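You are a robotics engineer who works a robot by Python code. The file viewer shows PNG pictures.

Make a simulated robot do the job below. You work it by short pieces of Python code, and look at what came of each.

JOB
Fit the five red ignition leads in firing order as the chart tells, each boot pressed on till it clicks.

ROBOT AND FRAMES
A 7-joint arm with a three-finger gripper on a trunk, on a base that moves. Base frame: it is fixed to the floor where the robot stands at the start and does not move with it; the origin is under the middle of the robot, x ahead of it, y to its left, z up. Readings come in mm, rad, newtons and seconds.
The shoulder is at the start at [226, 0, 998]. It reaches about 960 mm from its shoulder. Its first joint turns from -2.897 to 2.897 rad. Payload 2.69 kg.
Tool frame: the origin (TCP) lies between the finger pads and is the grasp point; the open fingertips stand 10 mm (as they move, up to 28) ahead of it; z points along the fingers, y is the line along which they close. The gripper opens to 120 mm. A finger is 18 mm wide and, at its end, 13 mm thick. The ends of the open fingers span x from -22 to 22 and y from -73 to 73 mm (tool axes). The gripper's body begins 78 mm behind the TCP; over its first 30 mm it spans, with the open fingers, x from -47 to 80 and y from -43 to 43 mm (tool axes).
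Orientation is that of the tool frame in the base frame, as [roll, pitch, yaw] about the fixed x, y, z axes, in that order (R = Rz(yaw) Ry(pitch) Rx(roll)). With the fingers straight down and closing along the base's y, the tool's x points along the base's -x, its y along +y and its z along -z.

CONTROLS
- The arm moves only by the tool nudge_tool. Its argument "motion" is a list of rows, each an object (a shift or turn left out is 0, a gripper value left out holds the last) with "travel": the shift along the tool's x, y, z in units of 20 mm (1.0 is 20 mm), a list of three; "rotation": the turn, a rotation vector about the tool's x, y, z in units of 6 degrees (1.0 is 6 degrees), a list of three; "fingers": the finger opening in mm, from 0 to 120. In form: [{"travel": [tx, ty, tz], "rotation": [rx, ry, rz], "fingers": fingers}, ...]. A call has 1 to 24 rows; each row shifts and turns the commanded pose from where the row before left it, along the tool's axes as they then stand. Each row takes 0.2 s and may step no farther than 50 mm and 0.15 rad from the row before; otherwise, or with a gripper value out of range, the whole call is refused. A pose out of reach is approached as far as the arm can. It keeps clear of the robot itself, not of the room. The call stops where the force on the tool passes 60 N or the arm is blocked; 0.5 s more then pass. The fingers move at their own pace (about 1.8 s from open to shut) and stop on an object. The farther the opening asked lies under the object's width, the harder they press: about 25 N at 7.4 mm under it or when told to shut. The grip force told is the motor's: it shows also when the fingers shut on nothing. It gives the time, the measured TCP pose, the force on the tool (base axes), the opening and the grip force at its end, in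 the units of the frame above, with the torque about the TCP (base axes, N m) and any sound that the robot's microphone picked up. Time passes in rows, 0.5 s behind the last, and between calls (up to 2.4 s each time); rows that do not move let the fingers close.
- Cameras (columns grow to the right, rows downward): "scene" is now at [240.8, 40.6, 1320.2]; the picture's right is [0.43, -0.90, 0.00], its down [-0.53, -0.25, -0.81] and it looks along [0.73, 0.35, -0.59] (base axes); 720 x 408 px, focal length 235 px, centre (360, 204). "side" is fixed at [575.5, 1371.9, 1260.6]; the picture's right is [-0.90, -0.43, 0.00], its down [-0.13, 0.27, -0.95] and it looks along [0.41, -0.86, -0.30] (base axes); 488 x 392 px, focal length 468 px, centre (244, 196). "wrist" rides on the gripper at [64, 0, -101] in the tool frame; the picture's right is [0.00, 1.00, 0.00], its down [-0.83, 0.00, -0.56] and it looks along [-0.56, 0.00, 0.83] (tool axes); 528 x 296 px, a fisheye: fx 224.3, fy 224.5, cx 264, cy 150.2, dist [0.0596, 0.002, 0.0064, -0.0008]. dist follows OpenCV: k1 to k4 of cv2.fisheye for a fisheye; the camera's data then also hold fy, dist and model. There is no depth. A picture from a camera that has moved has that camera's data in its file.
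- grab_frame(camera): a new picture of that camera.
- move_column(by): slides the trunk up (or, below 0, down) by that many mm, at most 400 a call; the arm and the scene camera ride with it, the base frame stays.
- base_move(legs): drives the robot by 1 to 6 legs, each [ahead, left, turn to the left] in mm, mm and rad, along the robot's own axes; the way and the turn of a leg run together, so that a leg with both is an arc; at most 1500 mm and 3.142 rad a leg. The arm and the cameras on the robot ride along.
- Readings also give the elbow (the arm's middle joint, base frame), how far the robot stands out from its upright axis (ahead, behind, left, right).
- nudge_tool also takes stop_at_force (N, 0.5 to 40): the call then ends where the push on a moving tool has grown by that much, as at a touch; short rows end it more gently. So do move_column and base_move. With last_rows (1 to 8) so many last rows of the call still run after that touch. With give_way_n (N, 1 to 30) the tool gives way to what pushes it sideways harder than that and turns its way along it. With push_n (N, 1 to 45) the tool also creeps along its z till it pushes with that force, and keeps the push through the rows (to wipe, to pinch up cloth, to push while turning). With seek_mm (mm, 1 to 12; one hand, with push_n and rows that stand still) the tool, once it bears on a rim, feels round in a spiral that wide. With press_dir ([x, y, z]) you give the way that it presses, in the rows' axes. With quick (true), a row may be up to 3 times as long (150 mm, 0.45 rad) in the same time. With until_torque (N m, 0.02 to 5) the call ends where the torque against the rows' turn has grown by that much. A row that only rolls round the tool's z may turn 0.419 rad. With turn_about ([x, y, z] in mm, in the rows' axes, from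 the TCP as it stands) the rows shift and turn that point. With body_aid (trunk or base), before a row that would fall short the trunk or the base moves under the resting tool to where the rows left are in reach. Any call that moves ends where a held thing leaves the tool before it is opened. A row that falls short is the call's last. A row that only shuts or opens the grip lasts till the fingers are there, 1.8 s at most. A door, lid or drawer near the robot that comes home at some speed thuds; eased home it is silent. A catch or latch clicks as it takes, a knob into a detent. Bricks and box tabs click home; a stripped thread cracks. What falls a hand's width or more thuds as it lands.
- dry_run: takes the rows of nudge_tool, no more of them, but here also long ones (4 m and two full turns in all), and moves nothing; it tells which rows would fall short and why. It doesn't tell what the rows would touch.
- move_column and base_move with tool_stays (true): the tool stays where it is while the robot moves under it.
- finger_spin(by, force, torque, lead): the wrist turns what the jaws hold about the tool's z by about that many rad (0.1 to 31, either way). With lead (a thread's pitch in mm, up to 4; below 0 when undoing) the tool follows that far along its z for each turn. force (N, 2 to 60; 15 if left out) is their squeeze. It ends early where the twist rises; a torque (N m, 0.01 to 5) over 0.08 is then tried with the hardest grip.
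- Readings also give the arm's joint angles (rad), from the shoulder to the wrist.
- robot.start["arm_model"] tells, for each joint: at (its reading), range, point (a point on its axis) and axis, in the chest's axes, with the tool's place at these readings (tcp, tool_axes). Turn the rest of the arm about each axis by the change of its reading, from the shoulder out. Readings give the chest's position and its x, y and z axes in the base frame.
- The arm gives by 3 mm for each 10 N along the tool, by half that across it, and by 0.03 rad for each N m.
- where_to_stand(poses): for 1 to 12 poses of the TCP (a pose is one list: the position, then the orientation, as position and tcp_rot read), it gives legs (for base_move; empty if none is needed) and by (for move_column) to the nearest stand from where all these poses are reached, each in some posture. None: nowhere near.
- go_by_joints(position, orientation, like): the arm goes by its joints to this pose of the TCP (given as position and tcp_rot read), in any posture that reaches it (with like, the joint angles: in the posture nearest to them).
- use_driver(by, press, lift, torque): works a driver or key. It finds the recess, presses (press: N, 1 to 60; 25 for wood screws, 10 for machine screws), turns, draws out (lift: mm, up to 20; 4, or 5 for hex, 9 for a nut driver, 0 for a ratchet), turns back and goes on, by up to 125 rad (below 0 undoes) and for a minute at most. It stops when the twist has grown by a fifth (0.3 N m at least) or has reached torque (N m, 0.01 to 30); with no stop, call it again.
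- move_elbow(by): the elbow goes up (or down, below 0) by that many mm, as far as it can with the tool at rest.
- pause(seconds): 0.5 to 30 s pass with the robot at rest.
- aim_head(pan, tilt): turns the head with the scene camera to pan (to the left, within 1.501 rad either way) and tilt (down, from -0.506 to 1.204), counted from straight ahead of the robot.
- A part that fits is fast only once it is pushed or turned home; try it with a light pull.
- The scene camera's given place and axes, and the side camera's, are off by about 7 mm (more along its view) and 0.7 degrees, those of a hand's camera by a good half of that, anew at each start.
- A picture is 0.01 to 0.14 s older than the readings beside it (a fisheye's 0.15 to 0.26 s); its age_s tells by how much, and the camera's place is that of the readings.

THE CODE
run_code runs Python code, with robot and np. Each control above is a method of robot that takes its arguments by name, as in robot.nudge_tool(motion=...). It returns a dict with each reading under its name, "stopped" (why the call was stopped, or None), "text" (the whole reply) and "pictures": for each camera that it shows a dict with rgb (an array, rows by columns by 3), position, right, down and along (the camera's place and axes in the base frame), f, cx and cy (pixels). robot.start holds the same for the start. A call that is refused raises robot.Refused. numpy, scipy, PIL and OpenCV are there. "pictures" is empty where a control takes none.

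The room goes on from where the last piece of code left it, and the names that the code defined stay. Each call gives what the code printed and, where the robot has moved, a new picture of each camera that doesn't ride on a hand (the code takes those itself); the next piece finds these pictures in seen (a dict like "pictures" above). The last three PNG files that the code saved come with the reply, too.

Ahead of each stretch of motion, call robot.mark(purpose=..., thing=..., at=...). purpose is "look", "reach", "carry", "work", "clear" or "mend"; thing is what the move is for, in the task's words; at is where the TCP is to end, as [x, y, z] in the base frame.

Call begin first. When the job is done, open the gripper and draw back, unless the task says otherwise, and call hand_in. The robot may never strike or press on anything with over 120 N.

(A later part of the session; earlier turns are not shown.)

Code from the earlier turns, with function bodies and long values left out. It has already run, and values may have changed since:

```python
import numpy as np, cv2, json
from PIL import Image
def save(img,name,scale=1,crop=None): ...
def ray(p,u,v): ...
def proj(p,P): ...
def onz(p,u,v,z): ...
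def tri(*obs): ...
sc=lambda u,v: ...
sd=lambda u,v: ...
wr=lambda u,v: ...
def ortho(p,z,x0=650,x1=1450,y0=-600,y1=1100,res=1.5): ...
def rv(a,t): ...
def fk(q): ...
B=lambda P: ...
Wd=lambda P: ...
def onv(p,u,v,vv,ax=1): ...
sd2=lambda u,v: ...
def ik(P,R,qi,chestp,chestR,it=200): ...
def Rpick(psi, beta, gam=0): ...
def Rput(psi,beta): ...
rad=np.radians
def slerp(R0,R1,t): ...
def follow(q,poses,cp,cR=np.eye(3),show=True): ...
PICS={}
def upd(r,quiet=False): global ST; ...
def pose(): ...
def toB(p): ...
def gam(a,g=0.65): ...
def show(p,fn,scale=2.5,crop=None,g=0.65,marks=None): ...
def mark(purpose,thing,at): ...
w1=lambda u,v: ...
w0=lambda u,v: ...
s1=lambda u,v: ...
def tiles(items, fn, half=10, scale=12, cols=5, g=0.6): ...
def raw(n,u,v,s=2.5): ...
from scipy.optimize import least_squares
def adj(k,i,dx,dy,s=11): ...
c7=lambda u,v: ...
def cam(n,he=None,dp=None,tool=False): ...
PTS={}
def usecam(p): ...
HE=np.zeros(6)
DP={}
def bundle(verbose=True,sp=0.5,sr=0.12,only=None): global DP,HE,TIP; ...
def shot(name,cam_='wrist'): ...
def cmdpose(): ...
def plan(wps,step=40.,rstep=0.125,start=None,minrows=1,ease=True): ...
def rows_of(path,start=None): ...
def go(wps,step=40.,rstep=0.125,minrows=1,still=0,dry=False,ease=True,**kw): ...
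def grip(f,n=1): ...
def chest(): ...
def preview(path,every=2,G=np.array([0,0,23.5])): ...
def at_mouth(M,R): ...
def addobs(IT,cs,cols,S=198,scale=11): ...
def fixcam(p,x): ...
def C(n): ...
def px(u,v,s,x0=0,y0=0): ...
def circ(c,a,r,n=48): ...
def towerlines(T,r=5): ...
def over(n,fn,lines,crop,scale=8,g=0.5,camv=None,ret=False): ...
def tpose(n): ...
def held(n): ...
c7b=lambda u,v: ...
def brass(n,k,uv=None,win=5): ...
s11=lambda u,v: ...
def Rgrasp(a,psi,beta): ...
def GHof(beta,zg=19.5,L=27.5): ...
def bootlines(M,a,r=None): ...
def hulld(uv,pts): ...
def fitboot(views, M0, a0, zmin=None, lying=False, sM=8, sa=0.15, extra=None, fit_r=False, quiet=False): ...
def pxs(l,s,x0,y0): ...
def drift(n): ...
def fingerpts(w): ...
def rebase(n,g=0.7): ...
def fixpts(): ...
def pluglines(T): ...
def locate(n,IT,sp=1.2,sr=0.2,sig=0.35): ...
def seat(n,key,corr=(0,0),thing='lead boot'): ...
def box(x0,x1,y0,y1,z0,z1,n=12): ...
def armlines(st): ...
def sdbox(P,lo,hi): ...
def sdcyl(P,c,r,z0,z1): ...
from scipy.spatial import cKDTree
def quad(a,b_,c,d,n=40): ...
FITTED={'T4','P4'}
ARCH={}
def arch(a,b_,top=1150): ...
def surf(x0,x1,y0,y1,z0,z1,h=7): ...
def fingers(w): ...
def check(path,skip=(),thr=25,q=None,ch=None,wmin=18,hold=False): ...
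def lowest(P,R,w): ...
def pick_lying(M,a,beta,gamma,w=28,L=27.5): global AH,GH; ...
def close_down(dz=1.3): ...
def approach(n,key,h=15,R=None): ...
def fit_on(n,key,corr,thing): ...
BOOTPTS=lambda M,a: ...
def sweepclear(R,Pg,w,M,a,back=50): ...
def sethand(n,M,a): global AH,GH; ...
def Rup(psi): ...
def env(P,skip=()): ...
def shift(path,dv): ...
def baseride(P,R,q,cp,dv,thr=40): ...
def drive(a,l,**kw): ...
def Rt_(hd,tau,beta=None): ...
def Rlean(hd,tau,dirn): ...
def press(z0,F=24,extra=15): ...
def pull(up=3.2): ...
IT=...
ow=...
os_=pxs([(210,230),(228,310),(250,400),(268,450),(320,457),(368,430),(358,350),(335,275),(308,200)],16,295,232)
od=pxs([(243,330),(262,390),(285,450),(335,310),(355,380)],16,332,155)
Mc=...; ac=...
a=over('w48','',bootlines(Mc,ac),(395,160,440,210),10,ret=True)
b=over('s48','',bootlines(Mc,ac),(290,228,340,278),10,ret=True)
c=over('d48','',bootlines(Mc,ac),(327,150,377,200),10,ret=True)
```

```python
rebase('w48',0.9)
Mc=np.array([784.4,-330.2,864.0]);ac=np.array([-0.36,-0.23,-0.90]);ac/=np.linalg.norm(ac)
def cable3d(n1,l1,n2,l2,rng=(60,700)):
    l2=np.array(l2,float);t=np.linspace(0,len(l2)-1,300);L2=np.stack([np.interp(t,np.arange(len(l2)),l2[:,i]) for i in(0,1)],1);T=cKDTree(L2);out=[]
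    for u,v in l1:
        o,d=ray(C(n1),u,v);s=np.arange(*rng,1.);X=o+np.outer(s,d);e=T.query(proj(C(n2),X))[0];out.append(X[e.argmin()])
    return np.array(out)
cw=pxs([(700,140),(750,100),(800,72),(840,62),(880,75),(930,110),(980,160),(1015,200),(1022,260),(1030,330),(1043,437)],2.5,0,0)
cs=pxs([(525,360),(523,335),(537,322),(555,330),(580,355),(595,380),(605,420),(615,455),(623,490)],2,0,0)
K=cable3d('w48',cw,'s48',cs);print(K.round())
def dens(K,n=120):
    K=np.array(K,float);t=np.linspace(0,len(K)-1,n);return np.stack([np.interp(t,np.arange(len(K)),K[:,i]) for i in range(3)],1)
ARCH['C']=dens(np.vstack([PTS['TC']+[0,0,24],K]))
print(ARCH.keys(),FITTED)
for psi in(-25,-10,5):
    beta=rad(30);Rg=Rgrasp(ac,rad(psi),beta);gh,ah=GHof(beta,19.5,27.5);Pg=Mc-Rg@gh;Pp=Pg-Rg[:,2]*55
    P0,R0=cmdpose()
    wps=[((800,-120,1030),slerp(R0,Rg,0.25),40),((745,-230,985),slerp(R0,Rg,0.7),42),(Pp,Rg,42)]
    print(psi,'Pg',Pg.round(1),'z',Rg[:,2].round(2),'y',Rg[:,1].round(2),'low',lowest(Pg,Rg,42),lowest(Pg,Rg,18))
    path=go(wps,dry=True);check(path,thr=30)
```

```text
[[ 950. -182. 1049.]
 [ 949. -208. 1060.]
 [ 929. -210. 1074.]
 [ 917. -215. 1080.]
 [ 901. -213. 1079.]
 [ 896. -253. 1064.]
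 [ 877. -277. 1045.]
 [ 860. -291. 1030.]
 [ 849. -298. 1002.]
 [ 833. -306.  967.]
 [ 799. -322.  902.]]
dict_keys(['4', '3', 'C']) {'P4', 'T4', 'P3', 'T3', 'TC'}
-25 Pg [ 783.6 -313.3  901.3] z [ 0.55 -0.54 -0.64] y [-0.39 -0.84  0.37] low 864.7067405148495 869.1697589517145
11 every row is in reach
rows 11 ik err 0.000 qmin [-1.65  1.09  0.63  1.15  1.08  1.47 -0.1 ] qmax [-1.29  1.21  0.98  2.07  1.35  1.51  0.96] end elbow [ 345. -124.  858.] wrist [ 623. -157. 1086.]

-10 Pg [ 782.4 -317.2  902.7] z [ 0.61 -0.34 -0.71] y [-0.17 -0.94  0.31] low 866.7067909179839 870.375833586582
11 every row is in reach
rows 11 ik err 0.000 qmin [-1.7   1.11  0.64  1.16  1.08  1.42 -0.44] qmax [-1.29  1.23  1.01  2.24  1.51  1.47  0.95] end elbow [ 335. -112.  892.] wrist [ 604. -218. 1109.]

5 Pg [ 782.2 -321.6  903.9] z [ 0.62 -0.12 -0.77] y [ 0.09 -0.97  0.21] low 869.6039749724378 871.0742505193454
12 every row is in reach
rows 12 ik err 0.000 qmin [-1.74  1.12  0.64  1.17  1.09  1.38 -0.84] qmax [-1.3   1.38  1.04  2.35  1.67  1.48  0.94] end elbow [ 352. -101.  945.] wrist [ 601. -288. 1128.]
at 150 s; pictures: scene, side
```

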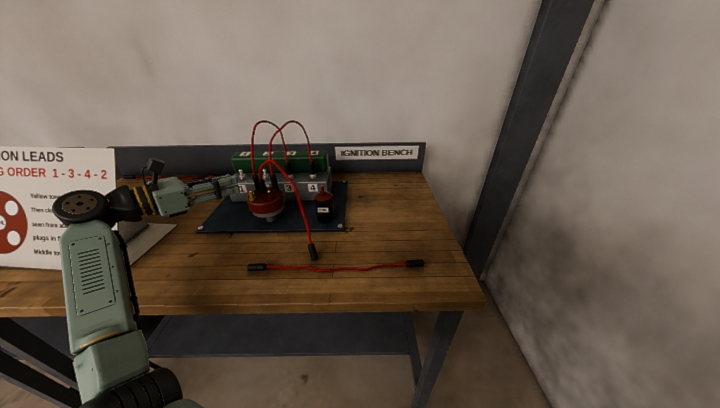

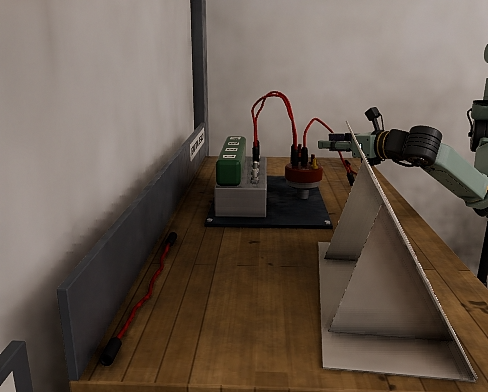

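```python
beta=rad(30);Rg=Rgrasp(ac,rad(-6),beta);GH,AH=GHof(beta,19.5,27.5);Pg=Mc-Rg@GH;Pp=Pg-Rg[:,2]*55
P0,R0=cmdpose()
wps=[((800,-130,1028),slerp(R0,Rg,0.27),38),((752,-232,985),slerp(R0,Rg,0.72),40),(Pp,Rg,40)]
path=plan(wps);check(path,thr=40)
mark('reach','coil lead, free boot',Pg)
r=go(wps,step=36)
shot('w49');print(drift('w49'))
over('w49','a.png',bootlines(Mc,ac),(164,40,364,200),6)
```

```text
rows 11 ik err 0.000 qmin [-1.7   1.12  0.64  1.17  1.08  1.4  -0.55] qmax [-1.3   1.27  1.02  2.27  1.56  1.46  0.94] end elbow [ 336. -108.  905.] wrist [ 601. -236. 1115.]
fing-archC 34@10
P [ 746.3 -300.5  942.9] z [ 0.62 -0.29 -0.73] x [0.77 0.1  0.62] F [-0.6 -0.2  0.3] T [-0.04  0.03  0.01] w 40.1 g 0.1 stop None
  q [-1.663, 1.246, 1.019, 2.278, 1.56, 1.442, -0.534] elbow [ 334. -112.  901.] chest [ 234. -458.  996.]
  >> joints allow a turn about the tool's z of: [3.491, -2.443]
  rows 12 off [-1.7  2.3 -0.3] [-0.18 -0.27 -0.31]
(array([-1. ,  0.9, -0.1]), array([-0.41, -0.22, -0.05]))
at 152 s; pictures: scene, side, a.png
```

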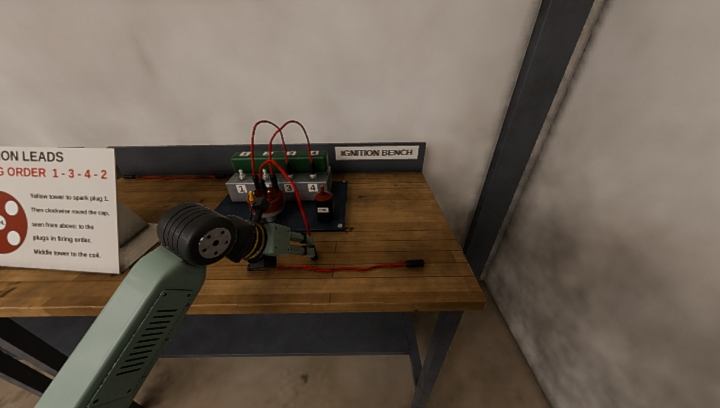

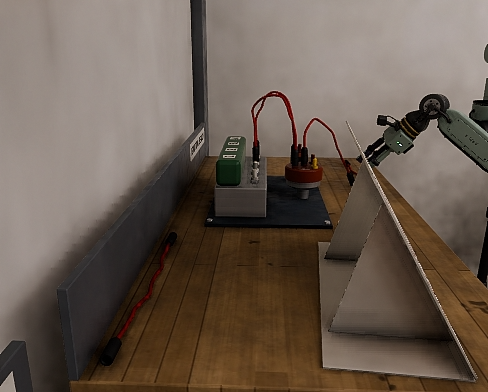

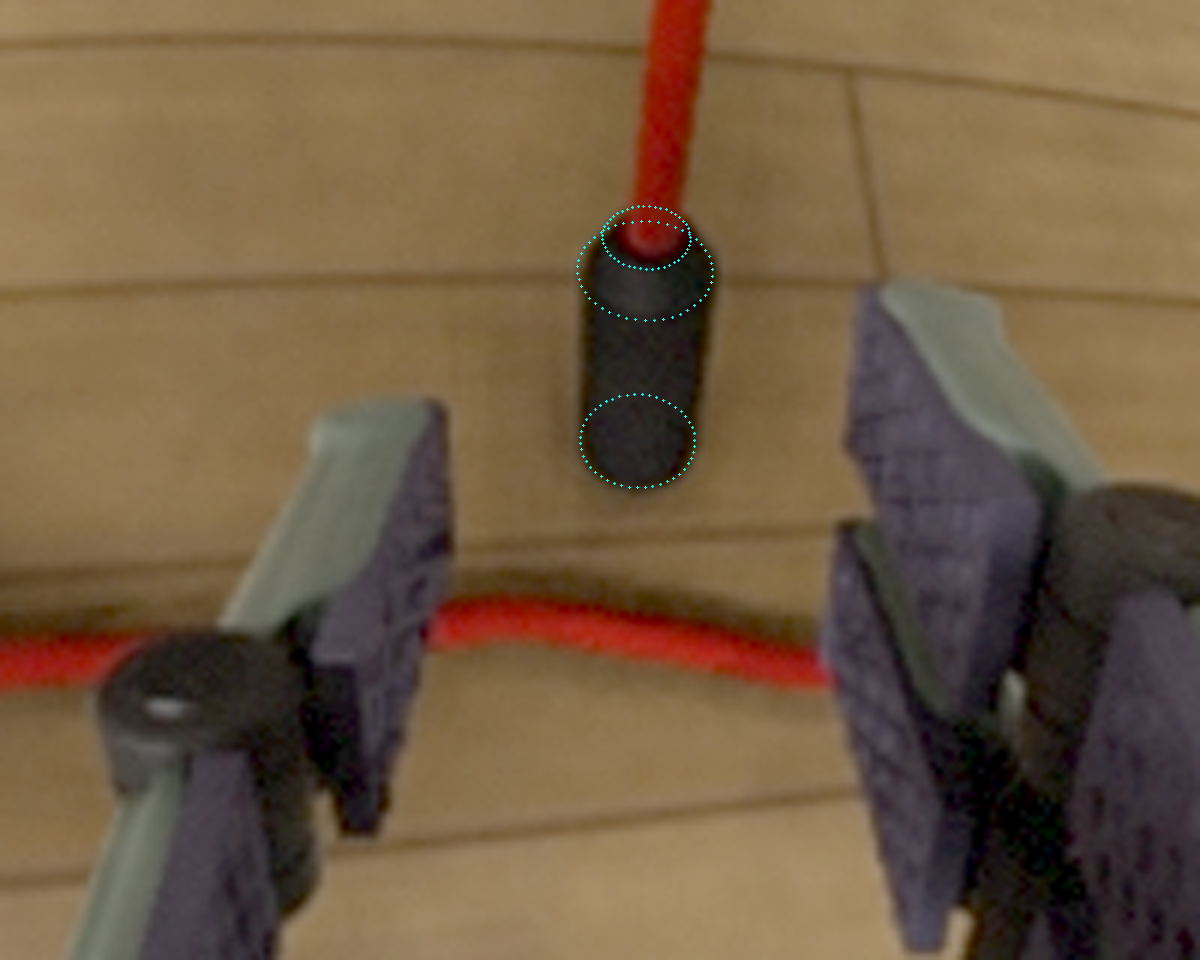

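```python
o49=pxs([(581,280),(581,350),(580,430),(595,472),(635,490),(680,470),(699,430),(709,350),(717,280),(700,235),(598,240)],6,164,40)
M1,a1=fitboot([(C('w49'),o49,px(652,256,6,164,40)),(C('w48'),ow,px(308,222,14,395,160))],Mc,ac,zmin=860,sM=3,sa=0.05)
M1,a1=fitboot([(C('w49'),o49,px(652,256,6,164,40))],M1,a1,zmin=860,sM=1.5,sa=0.03)
rebase('w49',0.8)
Rg=Rgrasp(a1,rad(-6),beta);Pg=M1-Rg@GH;print(Pg,sweepclear(Rg,Pg,34,M1,a1),lowest(Pg,Rg,34),lowest(Pg,Rg,18))
r=go([(Pg,Rg,32)],step=20)
r=grip(0)
shot('w50');show(PICS['w50'],'a.png',7,(194,70,354,230),0.5)
```

```text
M [ 784.2 -330.3  863.9] a [-0.37 -0.21 -0.9 ] r 8.70 sd [0.29 0.28 0.35 0.01 0.01 0.05] cost 3.0
M [ 784.2 -330.2  863.9] a [-0.37 -0.21 -0.91] r 8.71 sd [0.38 0.32 0.6  0.01 0.01 0.05] cost 1.9
[ 782.22 -319.19  903.23] [8.  8.2] 869.0222737563638 871.1352963108513
P [ 782.8 -319.9  901.9] z [ 0.62 -0.27 -0.74] x [0.78 0.08 0.62] F [0.1 0.4 0.1] T [ 0.   -0.04  0.  ] w 32.1 g 0.0 stop None
  q [-1.588, 1.229, 1.136, 2.26, 1.71, 1.393, -0.559] elbow [ 363. -115.  889.] chest [ 234. -458.  996.]
  >> joints allow a turn about the tool's z of: [3.491, -2.443]
  rows 6 off [ 0.6 -0.7 -1.3] [ 0.45 -0.21 -0.29]
P [ 783.  -319.8  901.8] z [ 0.62 -0.27 -0.74] x [0.78 0.08 0.62] F [-0.6  0.2 -0.2] T [0.02 0.   0.04] w 17.8 g 24.8 stop None
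  q [-1.588, 1.229, 1.136, 2.258, 1.71, 1.391, -0.559] elbow [ 363. -115.  889.] chest [ 234. -458.  996.]
  >> mean force: [0.03, -0.23, 0.17]
  >> joints allow a turn about the tool's z of: [3.491, -2.443]
at 155 s; pictures: scene, side, a.png
```

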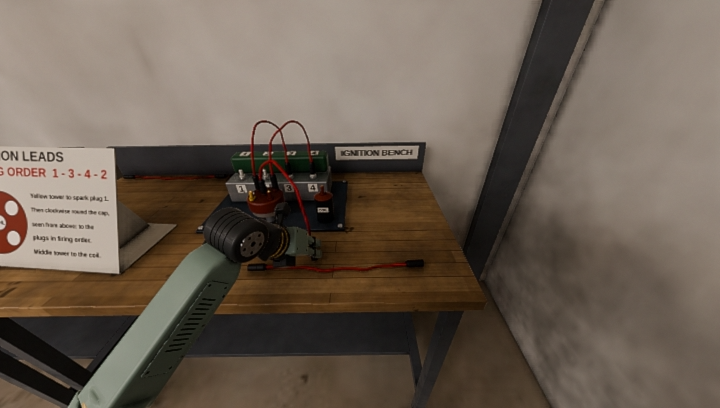

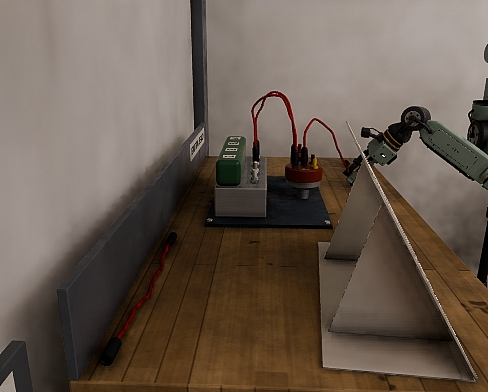

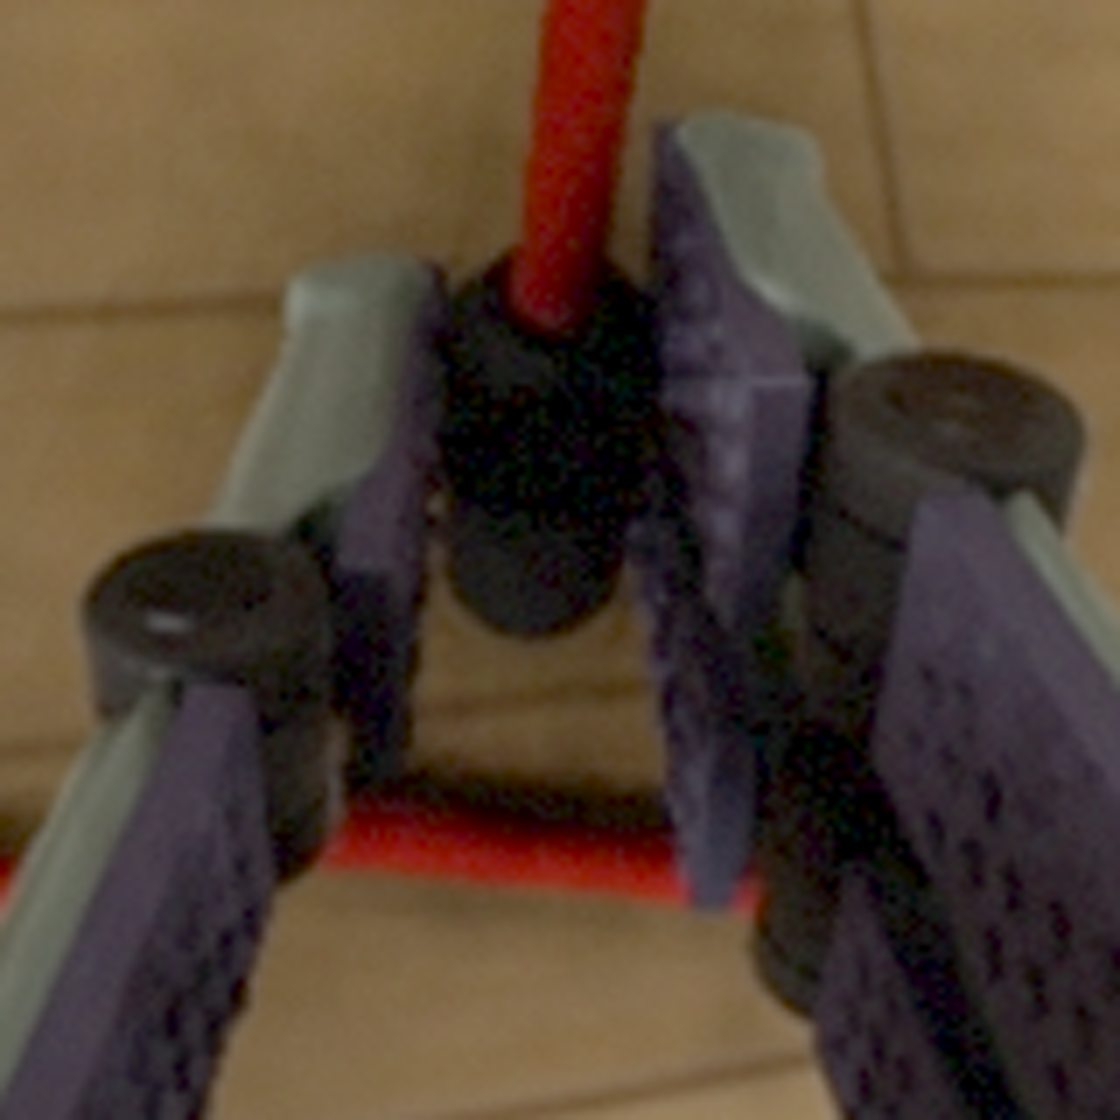

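```python
o50=pxs([(448,560),(470,610),(530,639),(590,612),(618,565),(470,290),(500,260),(625,272),(650,305),(440,360),(662,370)],7,194,70)
M2,a2=fitboot([(C('w50'),o50,px(552,335,7,194,70))],M1,a1,zmin=860,sM=1.2,sa=0.03)
print(tpose('w50')[1].T@(M1-tpose('w50')[0]),tpose('w50')[1].T@a1)
sethand('w50',M2,a2)
over('w50','a.png',bootlines(M2,a2),(224,90,324,190),9)
del ARCH['C']
for hd in(-10,5):
    R1=Rup(rad(hd));P0,R0=cmdpose()
    wps=[(at_mouth((800,-332,915),slerp(R0,R1,0.3)),slerp(R0,R1,0.3)),(at_mouth((865,-335,1000),slerp(R0,R1,0.8)),slerp(R0,R1,0.8)),(at_mouth(PTS['CO']+[-22,0,30],R1),R1)]
    path=go(wps,dry=True);check(path,thr=40,hold=True)
```

```text
M [ 783.8 -329.5  863.7] a [-0.37 -0.18 -0.91] r 8.70 sd [0.3  0.27 0.55 0.01 0.01 0.05] cost 4.5
[-24.69  -0.05  32.56] [-0.87  0.    0.5 ]
GH [-25.01  -0.76  32.27] AH [-0.87 -0.02  0.5 ] beta 29.9 axis at x=-6: [-6.  -0.3 21.3]
9 every row is in reach
rows 9 ik err 0.000 qmin [-1.58  1.24  0.96  2.01  1.71  1.21 -0.59] qmax [-1.28  1.46  1.11  2.26  1.94  1.39 -0.53] end elbow [ 466. -122.  974.] wrist [ 712. -298. 1172.]
boot-table 12@0; fing-table 21@0; boot-CO 33@8
9 every row is in reach
rows 9 ik err 0.000 qmin [-1.58  1.25  0.99  2.07  1.72  1.34 -0.9 ] qmax [-1.24  1.56  1.12  2.29  2.15  1.39 -0.59] end elbow [ 481. -128. 1010.] wrist [ 710. -356. 1172.]
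boot-table 12@0; fing-table 21@0; boot-CO 33@8
at 155 s; pictures: scene, side, a.png
```

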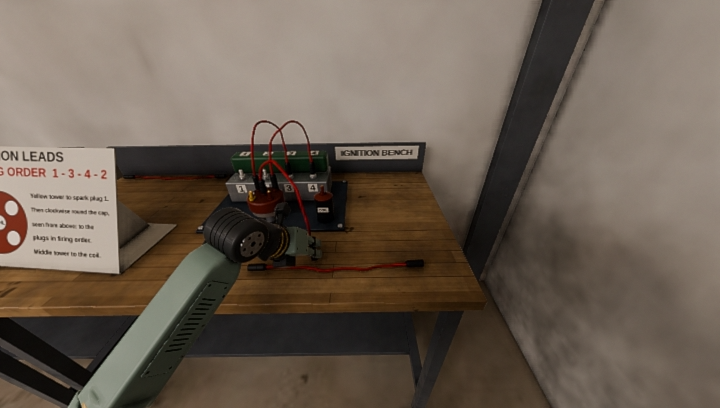

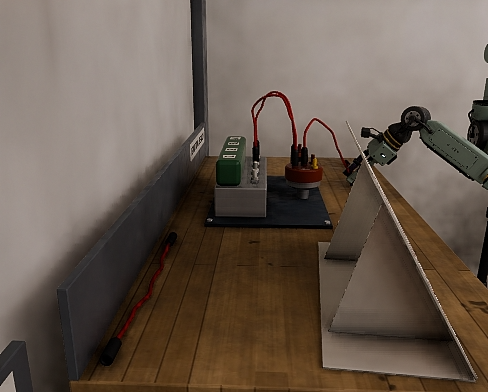

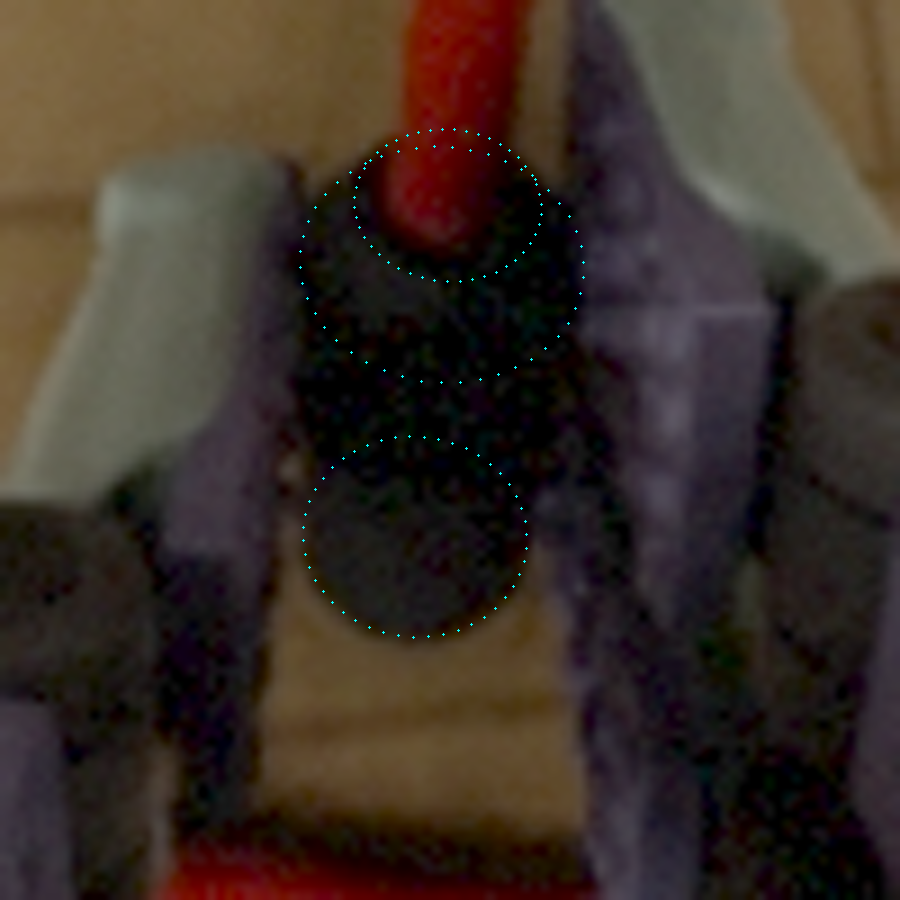

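```python
R1=Rup(rad(0));P0,R0=cmdpose()
wps=[(at_mouth((800,-332,915),slerp(R0,R1,0.3)),slerp(R0,R1,0.3)),(at_mouth((872,-335,1005),slerp(R0,R1,0.8)),slerp(R0,R1,0.8)),(at_mouth(PTS['CO']+[1,0,36],R1),R1)]
check(plan(wps),thr=40,hold=True)
mark('carry','coil lead boot to the coil',at_mouth(PTS['CO']+[0,0,16],R1))
r=go(wps,step=34)
shot('w51');shot('s51','scene');shot('d51','side');print(drift('w51'))
show(PICS['w51'],'a.png',2.5,None,0.6,marks=[PTS[k] for k in('CO','T2','T1','P1','P2')])
over('w51','b.png',bootlines(*held('w51'))+towerlines(PTS['CO']),(214,90,324,220),8)
```

```text
rows 9 ik err 0.000 qmin [-1.58  1.25  0.98  1.98  1.72  1.27 -0.77] qmax [-1.22  1.54  1.11  2.28  2.09  1.39 -0.58] end elbow [ 490. -132. 1004.] wrist [ 732. -337. 1178.]
boot-table 14@0; fing-table 23@0; boot-CO 35@7
P [ 938.3 -337.3 1058. ] z [ 0.86  0.   -0.5 ] x [0.5  0.03 0.86] F [ 0.1 -0.2 -0.2] T [-0.    0.02 -0.01] w 17.8 g 25.0 stop None
  q [-1.213, 1.538, 1.054, 1.983, 2.098, 1.276, -0.766] elbow [ 491. -133. 1000.] chest [ 234. -458.  996.]
  >> joints allow a turn about the tool's z of: [2.793, -2.967]
  rows 10 off [ 2.2 -0.7 -2.8] [-0.01  0.23  0.07]
(array([ 2.6, -0.4, -1.1]), array([-0.24,  0.32,  0.19]))
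at 157 s; pictures: scene, side, a.png, b.png
```

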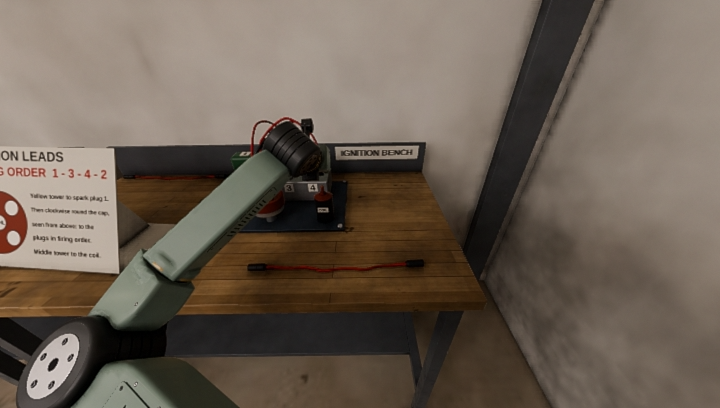

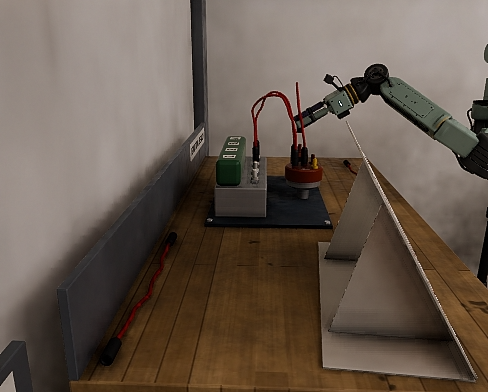

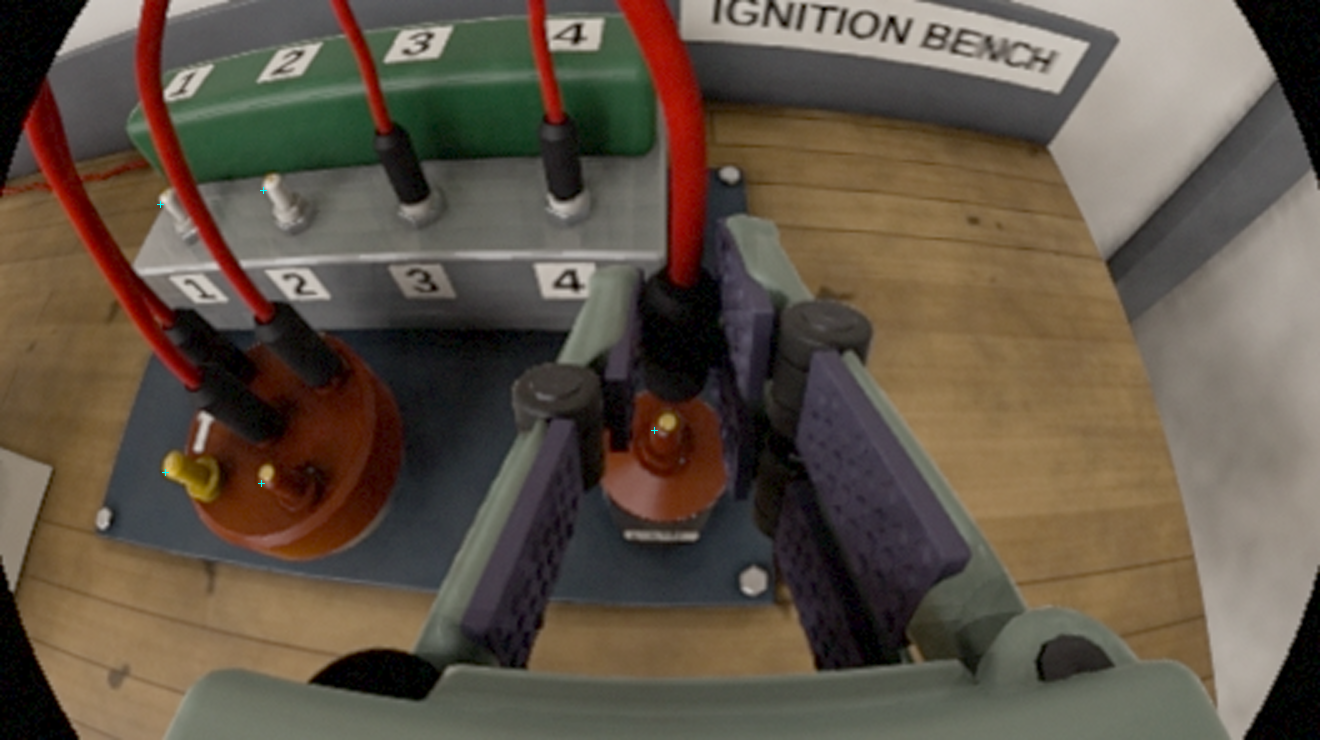

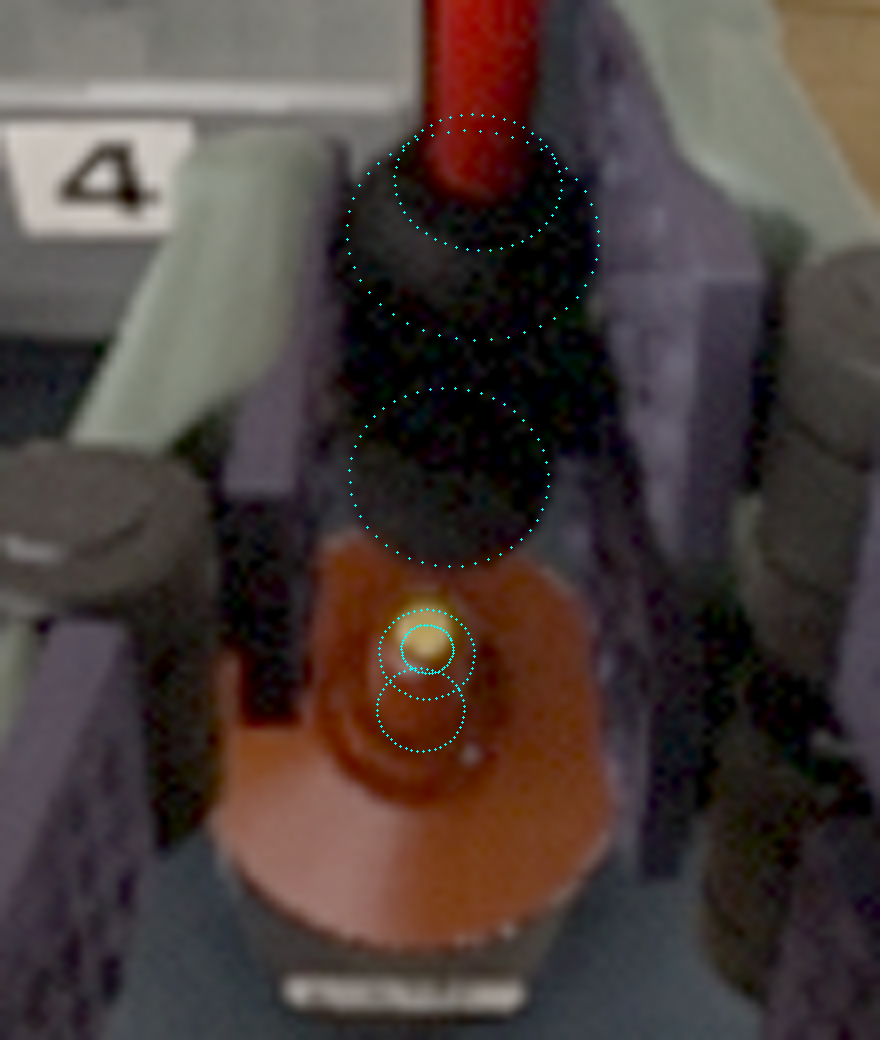

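```python
IT=[brass('w51','CO',px(426,631,8,214,90),4),brass('w51','T2',px(267,471,2.5),3),brass('w51','P2',px(271,179,2.5),3),['w51',*px(174,463,2.5),'T1']]
tiles(IT,'a.png');locate('w51',IT,1.5,0.25)
M,a=held('w51');print('mouth-top',(M-PTS['CO']).round(1),a.round(3),drift('w51'))
print('ray check',onz(C('w51'),IT[0][1],IT[0][2],987)-PTS['CO'])
```

```text
dp [-1.73 -0.64  0.01  0.09  0.17  0.04] res [ 0.   0.   0.4  0.1  0.   0.1 -1.7 -0.2]
mouth-top [ 1.5 -1.1 34.8] [-0.01 -0.   -1.  ] (array([ 0.8, -1.1, -1.1]), array([-0.15,  0.49,  0.23]))
ray check [ 0.03  0.02 -0.02]
at 157 s; pictures: a.png
```

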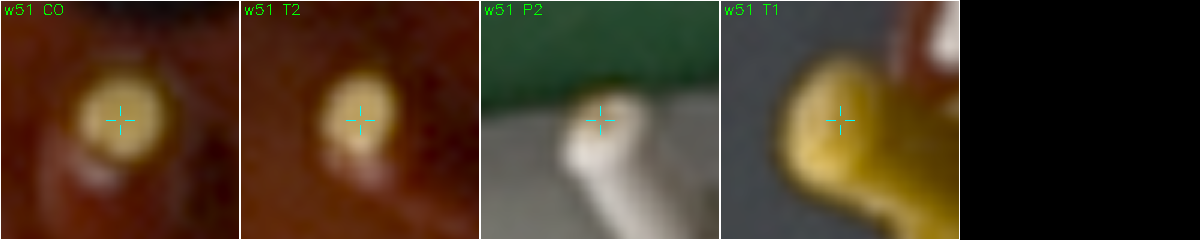

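```python
r=approach('w51','CO',18)
shot('w52')
IT=[brass('w52','CO',None,4),brass('w52','T2',None,4),brass('w52','P2',None,3)]
tiles(IT,'a.png');locate('w52',IT,1.5,0.25)
M,a=held('w52');print('mouth-top',(M-PTS['CO']).round(1),a.round(3),drift('w52'))
over('w52','b.png',bootlines(*held('w52'))+towerlines(PTS['CO']),(214,90,324,220),8)
```

```text
P [ 936.2 -336.6 1041. ] z [ 0.86  0.   -0.5 ] x [0.5  0.03 0.86] F [-0.4 -0.7 -1.2] T [-0.04 -0.02 -0.04] w 17.8 g 25.8 stop None
  q [-1.227, 1.51, 1.077, 2.007, 2.124, 1.264, -0.77] elbow [ 488. -127.  992.] chest [ 234. -458.  996.]
  >> joints allow a turn about the tool's z of: [2.618, -2.967]
  rows 4 off [ 1.6 -1.1 -3. ] [-0.01  0.23  0.07]
dp [ 1.01 -1.92  1.98 -0.12 -0.02  0.38] res [ 0.1 -0.3 -0.1  0.3  0.1 -0. ]
mouth-top [ 2.4 -1.  20.4] [-0.   -0.01 -1.  ] (array([ 3.1, -2. ,  1.2]), array([-0.38,  0.23,  0.6 ]))
at 159 s; pictures: scene, side, a.png, b.png
```

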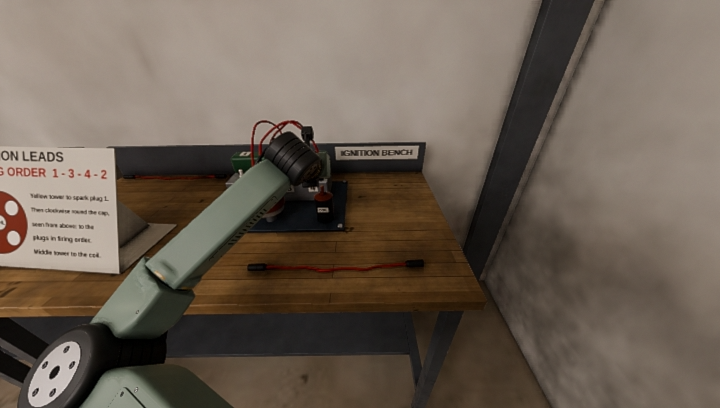

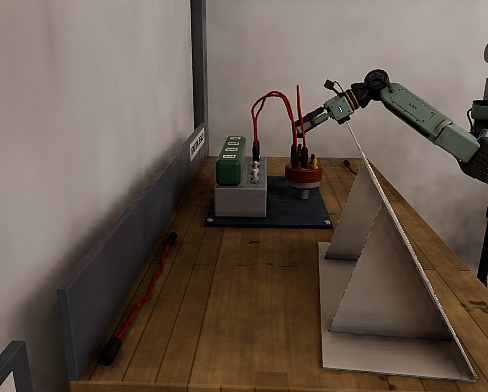

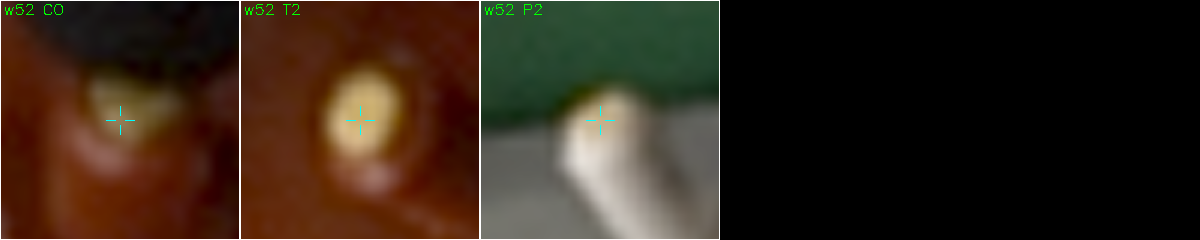

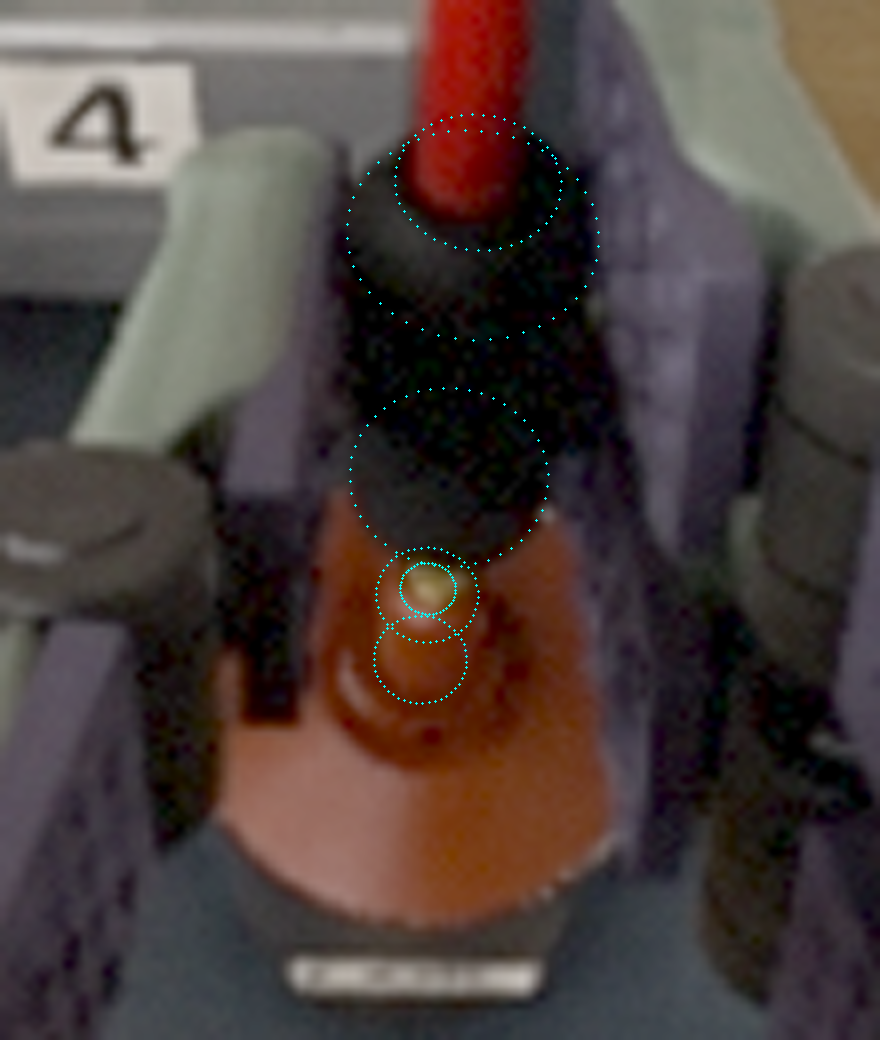

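```python
IT[0][1]+=0.9;IT[0][2]-=1.3
locate('w52',IT,1.0,0.25)
M,a=held('w52');print('mouth-top',(M-PTS['CO']).round(1),a.round(3),drift('w52'))
tiles(IT,'a.png',g=0.45)
```

```text
dp [ 0.4  -1.33  0.83  0.01 -0.13  0.16] res [ 0.1 -0.1  0.   0.1 -0.1 -0.1]
mouth-top [ 1.9 -0.4 19.2] [-0. -0. -1.] (array([ 2.5, -1.4,  0. ]), array([-0.25,  0.12,  0.39]))
at 159 s; pictures: a.png
```

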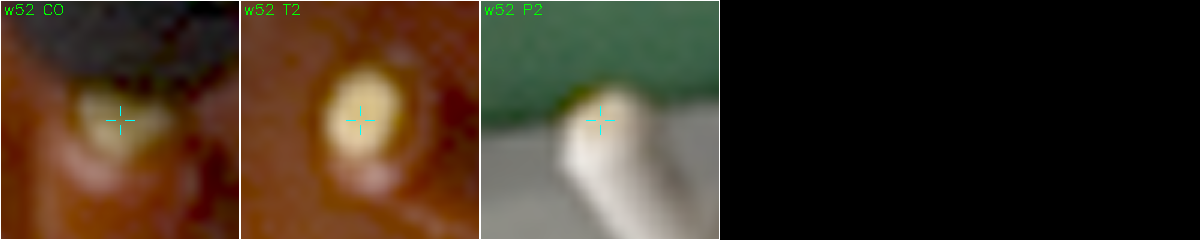

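```python
def track(n1,n2,uv,z,half=7,srch=5):
    X=onz(C(n1),uv[0],uv[1],z);p2=proj(C(n2),X)[0]
    g=lambda n:cv2.cvtColor(gam(PICS[n]['rgb'],0.6),cv2.COLOR_RGB2GRAY).astype(np.float32)
    def cut(n,c,h,S=6):
        N=2*h*S+1;Mx=np.array([[1/S,0,c[0]-h],[0,1/S,c[1]-h]]);return cv2.warpAffine(g(n),Mx,(N,N),flags=cv2.INTER_CUBIC|cv2.WARP_INVERSE_MAP)
    res=cv2.matchTemplate(cut(n2,p2,half+srch),cut(n1,uv,half),cv2.TM_CCOEFF_NORMED);_,mx,_,loc=cv2.minMaxLoc(res)
    d=np.array(loc)/6-srch;return X,p2+d,d,mx
TR=[]
for uv,z in[(px(752,580,2.5),874),(px(729,175,2.5),874),(px(104,519,2.5),874),(px(662,535,2.5),925),(px(267,471,2.5),987.4),(px(420,281,2.5),925),(px(570,205,2.5),955)]:
    X,p,d,mx=track('w51','w52',uv,z);print(X.round(),p.round(1),d.round(2),round(mx,2));TR.append((X,p))
f=lambda x:np.r_[np.ravel([proj(cam('w52',HE,x),X)[0]-p for X,p in TR])/0.35,x[:3]/1.5,x[3:]/0.25]
s_=least_squares(f,np.zeros(6),loss='soft_l1');print(s_.x,(f(s_.x)[:-6]*.35).round(1));old=DP['w52'].copy();DP['w52']=s_.x
M,a=held('w52');print('mouth-top',(M-PTS['CO']).round(1),proj(C('w52'),PTS['CO']),IT[0])
```

```text
[ 908. -385.  874.] [303.2 231. ] [ 0.   -0.67] 0.98
[1184. -381.  874.] [292.8  64.1] [-0.17 -0.5 ] 0.92
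[902.  33. 874.] [ 34.7 205.2] [0.67 0.17] 0.99
[ 923. -337.  925.] [265.6 211.6] [ 0.17 -0.5 ] 0.97
[ 924. -192.  987.] [ 97.3 182.9] [0.67 0.  ] 0.98
[1049. -204.  925.] [164.5 105.6] [ 0.17 -0.17] 0.9
[1075. -287.  955.] [227.5  73.2] [ 0.33 -0.5 ] 0.98
[ 0.12 -1.17  1.25  0.05  0.05  0.06] [ 0.2 -0.   0.1 -0.  -0.1 -0.1  0.1 -0.1 -0.  -0.   0.  -0.  -0.3  0.2]
mouth-top [ 1.5 -0.2 19.6] [[268.17 161.62]] ['w52', np.float64(267.85135543051433), np.float64(162.09522111816696), 'CO']
at 159 s; pictures: none, as the robot has not moved
```

```python
ok,z0=fit_on('w52','CO',(0,0),'coil lead boot on the coil')
```

```text
P [ 934.8 -337.7 1011.6] z [ 0.87  0.   -0.5 ] x [0.5  0.02 0.87] F [-0.9 -0.7 -2.9] T [-0.03  0.04  0.01] w 17.8 g 25.5 stop stopped in row 14: the force on the tool changed by as much as was asked; the commanded pose now lies on the row's line, as far along as the tool got
  q [-1.246, 1.459, 1.126, 2.049, 2.187, 1.241, -0.782] elbow [ 482. -129.  972.] chest [ 235. -458.  996.]
  >> joints allow a turn about the tool's z of: [2.443, -2.967]
  >> stopped in row 14: the force on the tool changed by as much as was asked; the commanded pose now lies on the row's line, as far along as the tool got
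  rows 16 off [ 1.7 -2.4  6.2] [0.31 0.07 0.1 ]
depth 12.8
P [ 935.1 -336.7 1001.2] z [ 0.88  0.   -0.47] x [0.47 0.02 0.88] F [ 6.5 -1.4 16.5] T [-0.01 -0.37 -0.01] w 17.5 g 25.0 stop None
  q [-1.262, 1.424, 1.15, 2.075, 2.241, 1.215, -0.792] elbow [ 478. -129.  959.] chest [ 235. -458.  997.]
  >> joints allow a turn about the tool's z of: [2.269, -2.967]
  >> heard: snap
  rows 15 off [ 0.3  1.  11.8] [-0.04 -1.66 -0.2 ]
depth 23.2 heard snap
P [ 935.5 -337.3 1004. ] z [ 0.86  0.   -0.51] x [0.51 0.03 0.86] F [  1.   -2.7 -10.5] T [-0.09  0.1  -0.03] w 17.5 g 25.1 stop None
  q [-1.25, 1.447, 1.134, 2.053, 2.192, 1.239, -0.78] elbow [ 480. -128.  969.] chest [ 236. -459.  995.]
  >> mean force: [1.46, -2.05, -9.74]
  >> joints allow a turn about the tool's z of: [2.269, -2.967]
  rows 5 off [ 0.7  0.4 -0.2] [-0.17  0.45 -0.08]
rose 2.8
holds True
at 167 s; pictures: scene, side
```

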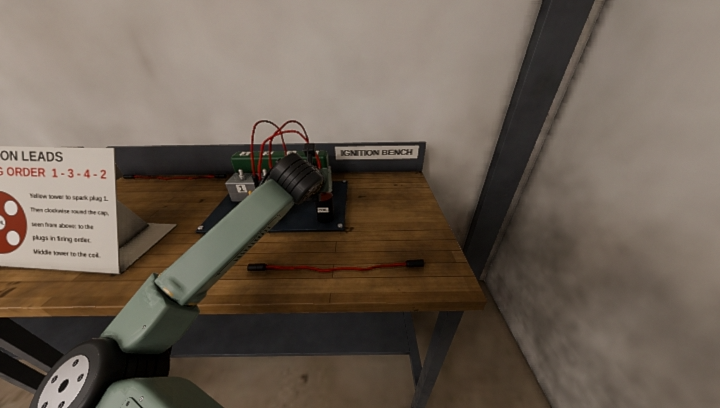

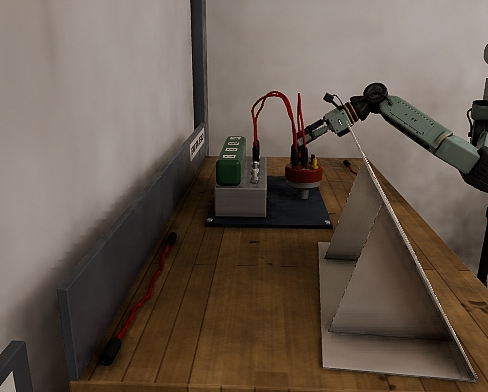

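```python
FITTED.add('CO');ARCH['C']=arch('TC','CO')
shot('s53','scene');shot('d53','side')
show(PICS['s53'],'a.png',16,(238,252,278,282),0.55)
over('d53','b.png',[ARCH['C'],ARCH['3'],ARCH['4']],(230,70,350,200),7)
print(chest())
```

```text
(array([ 236.02, -458.62,  995.2 ]), array([[ 1.,  0.,  0.],
       [-0.,  1., -0.],
       [-0.,  0.,  1.]]))
at 167 s; pictures: a.png, b.png
```

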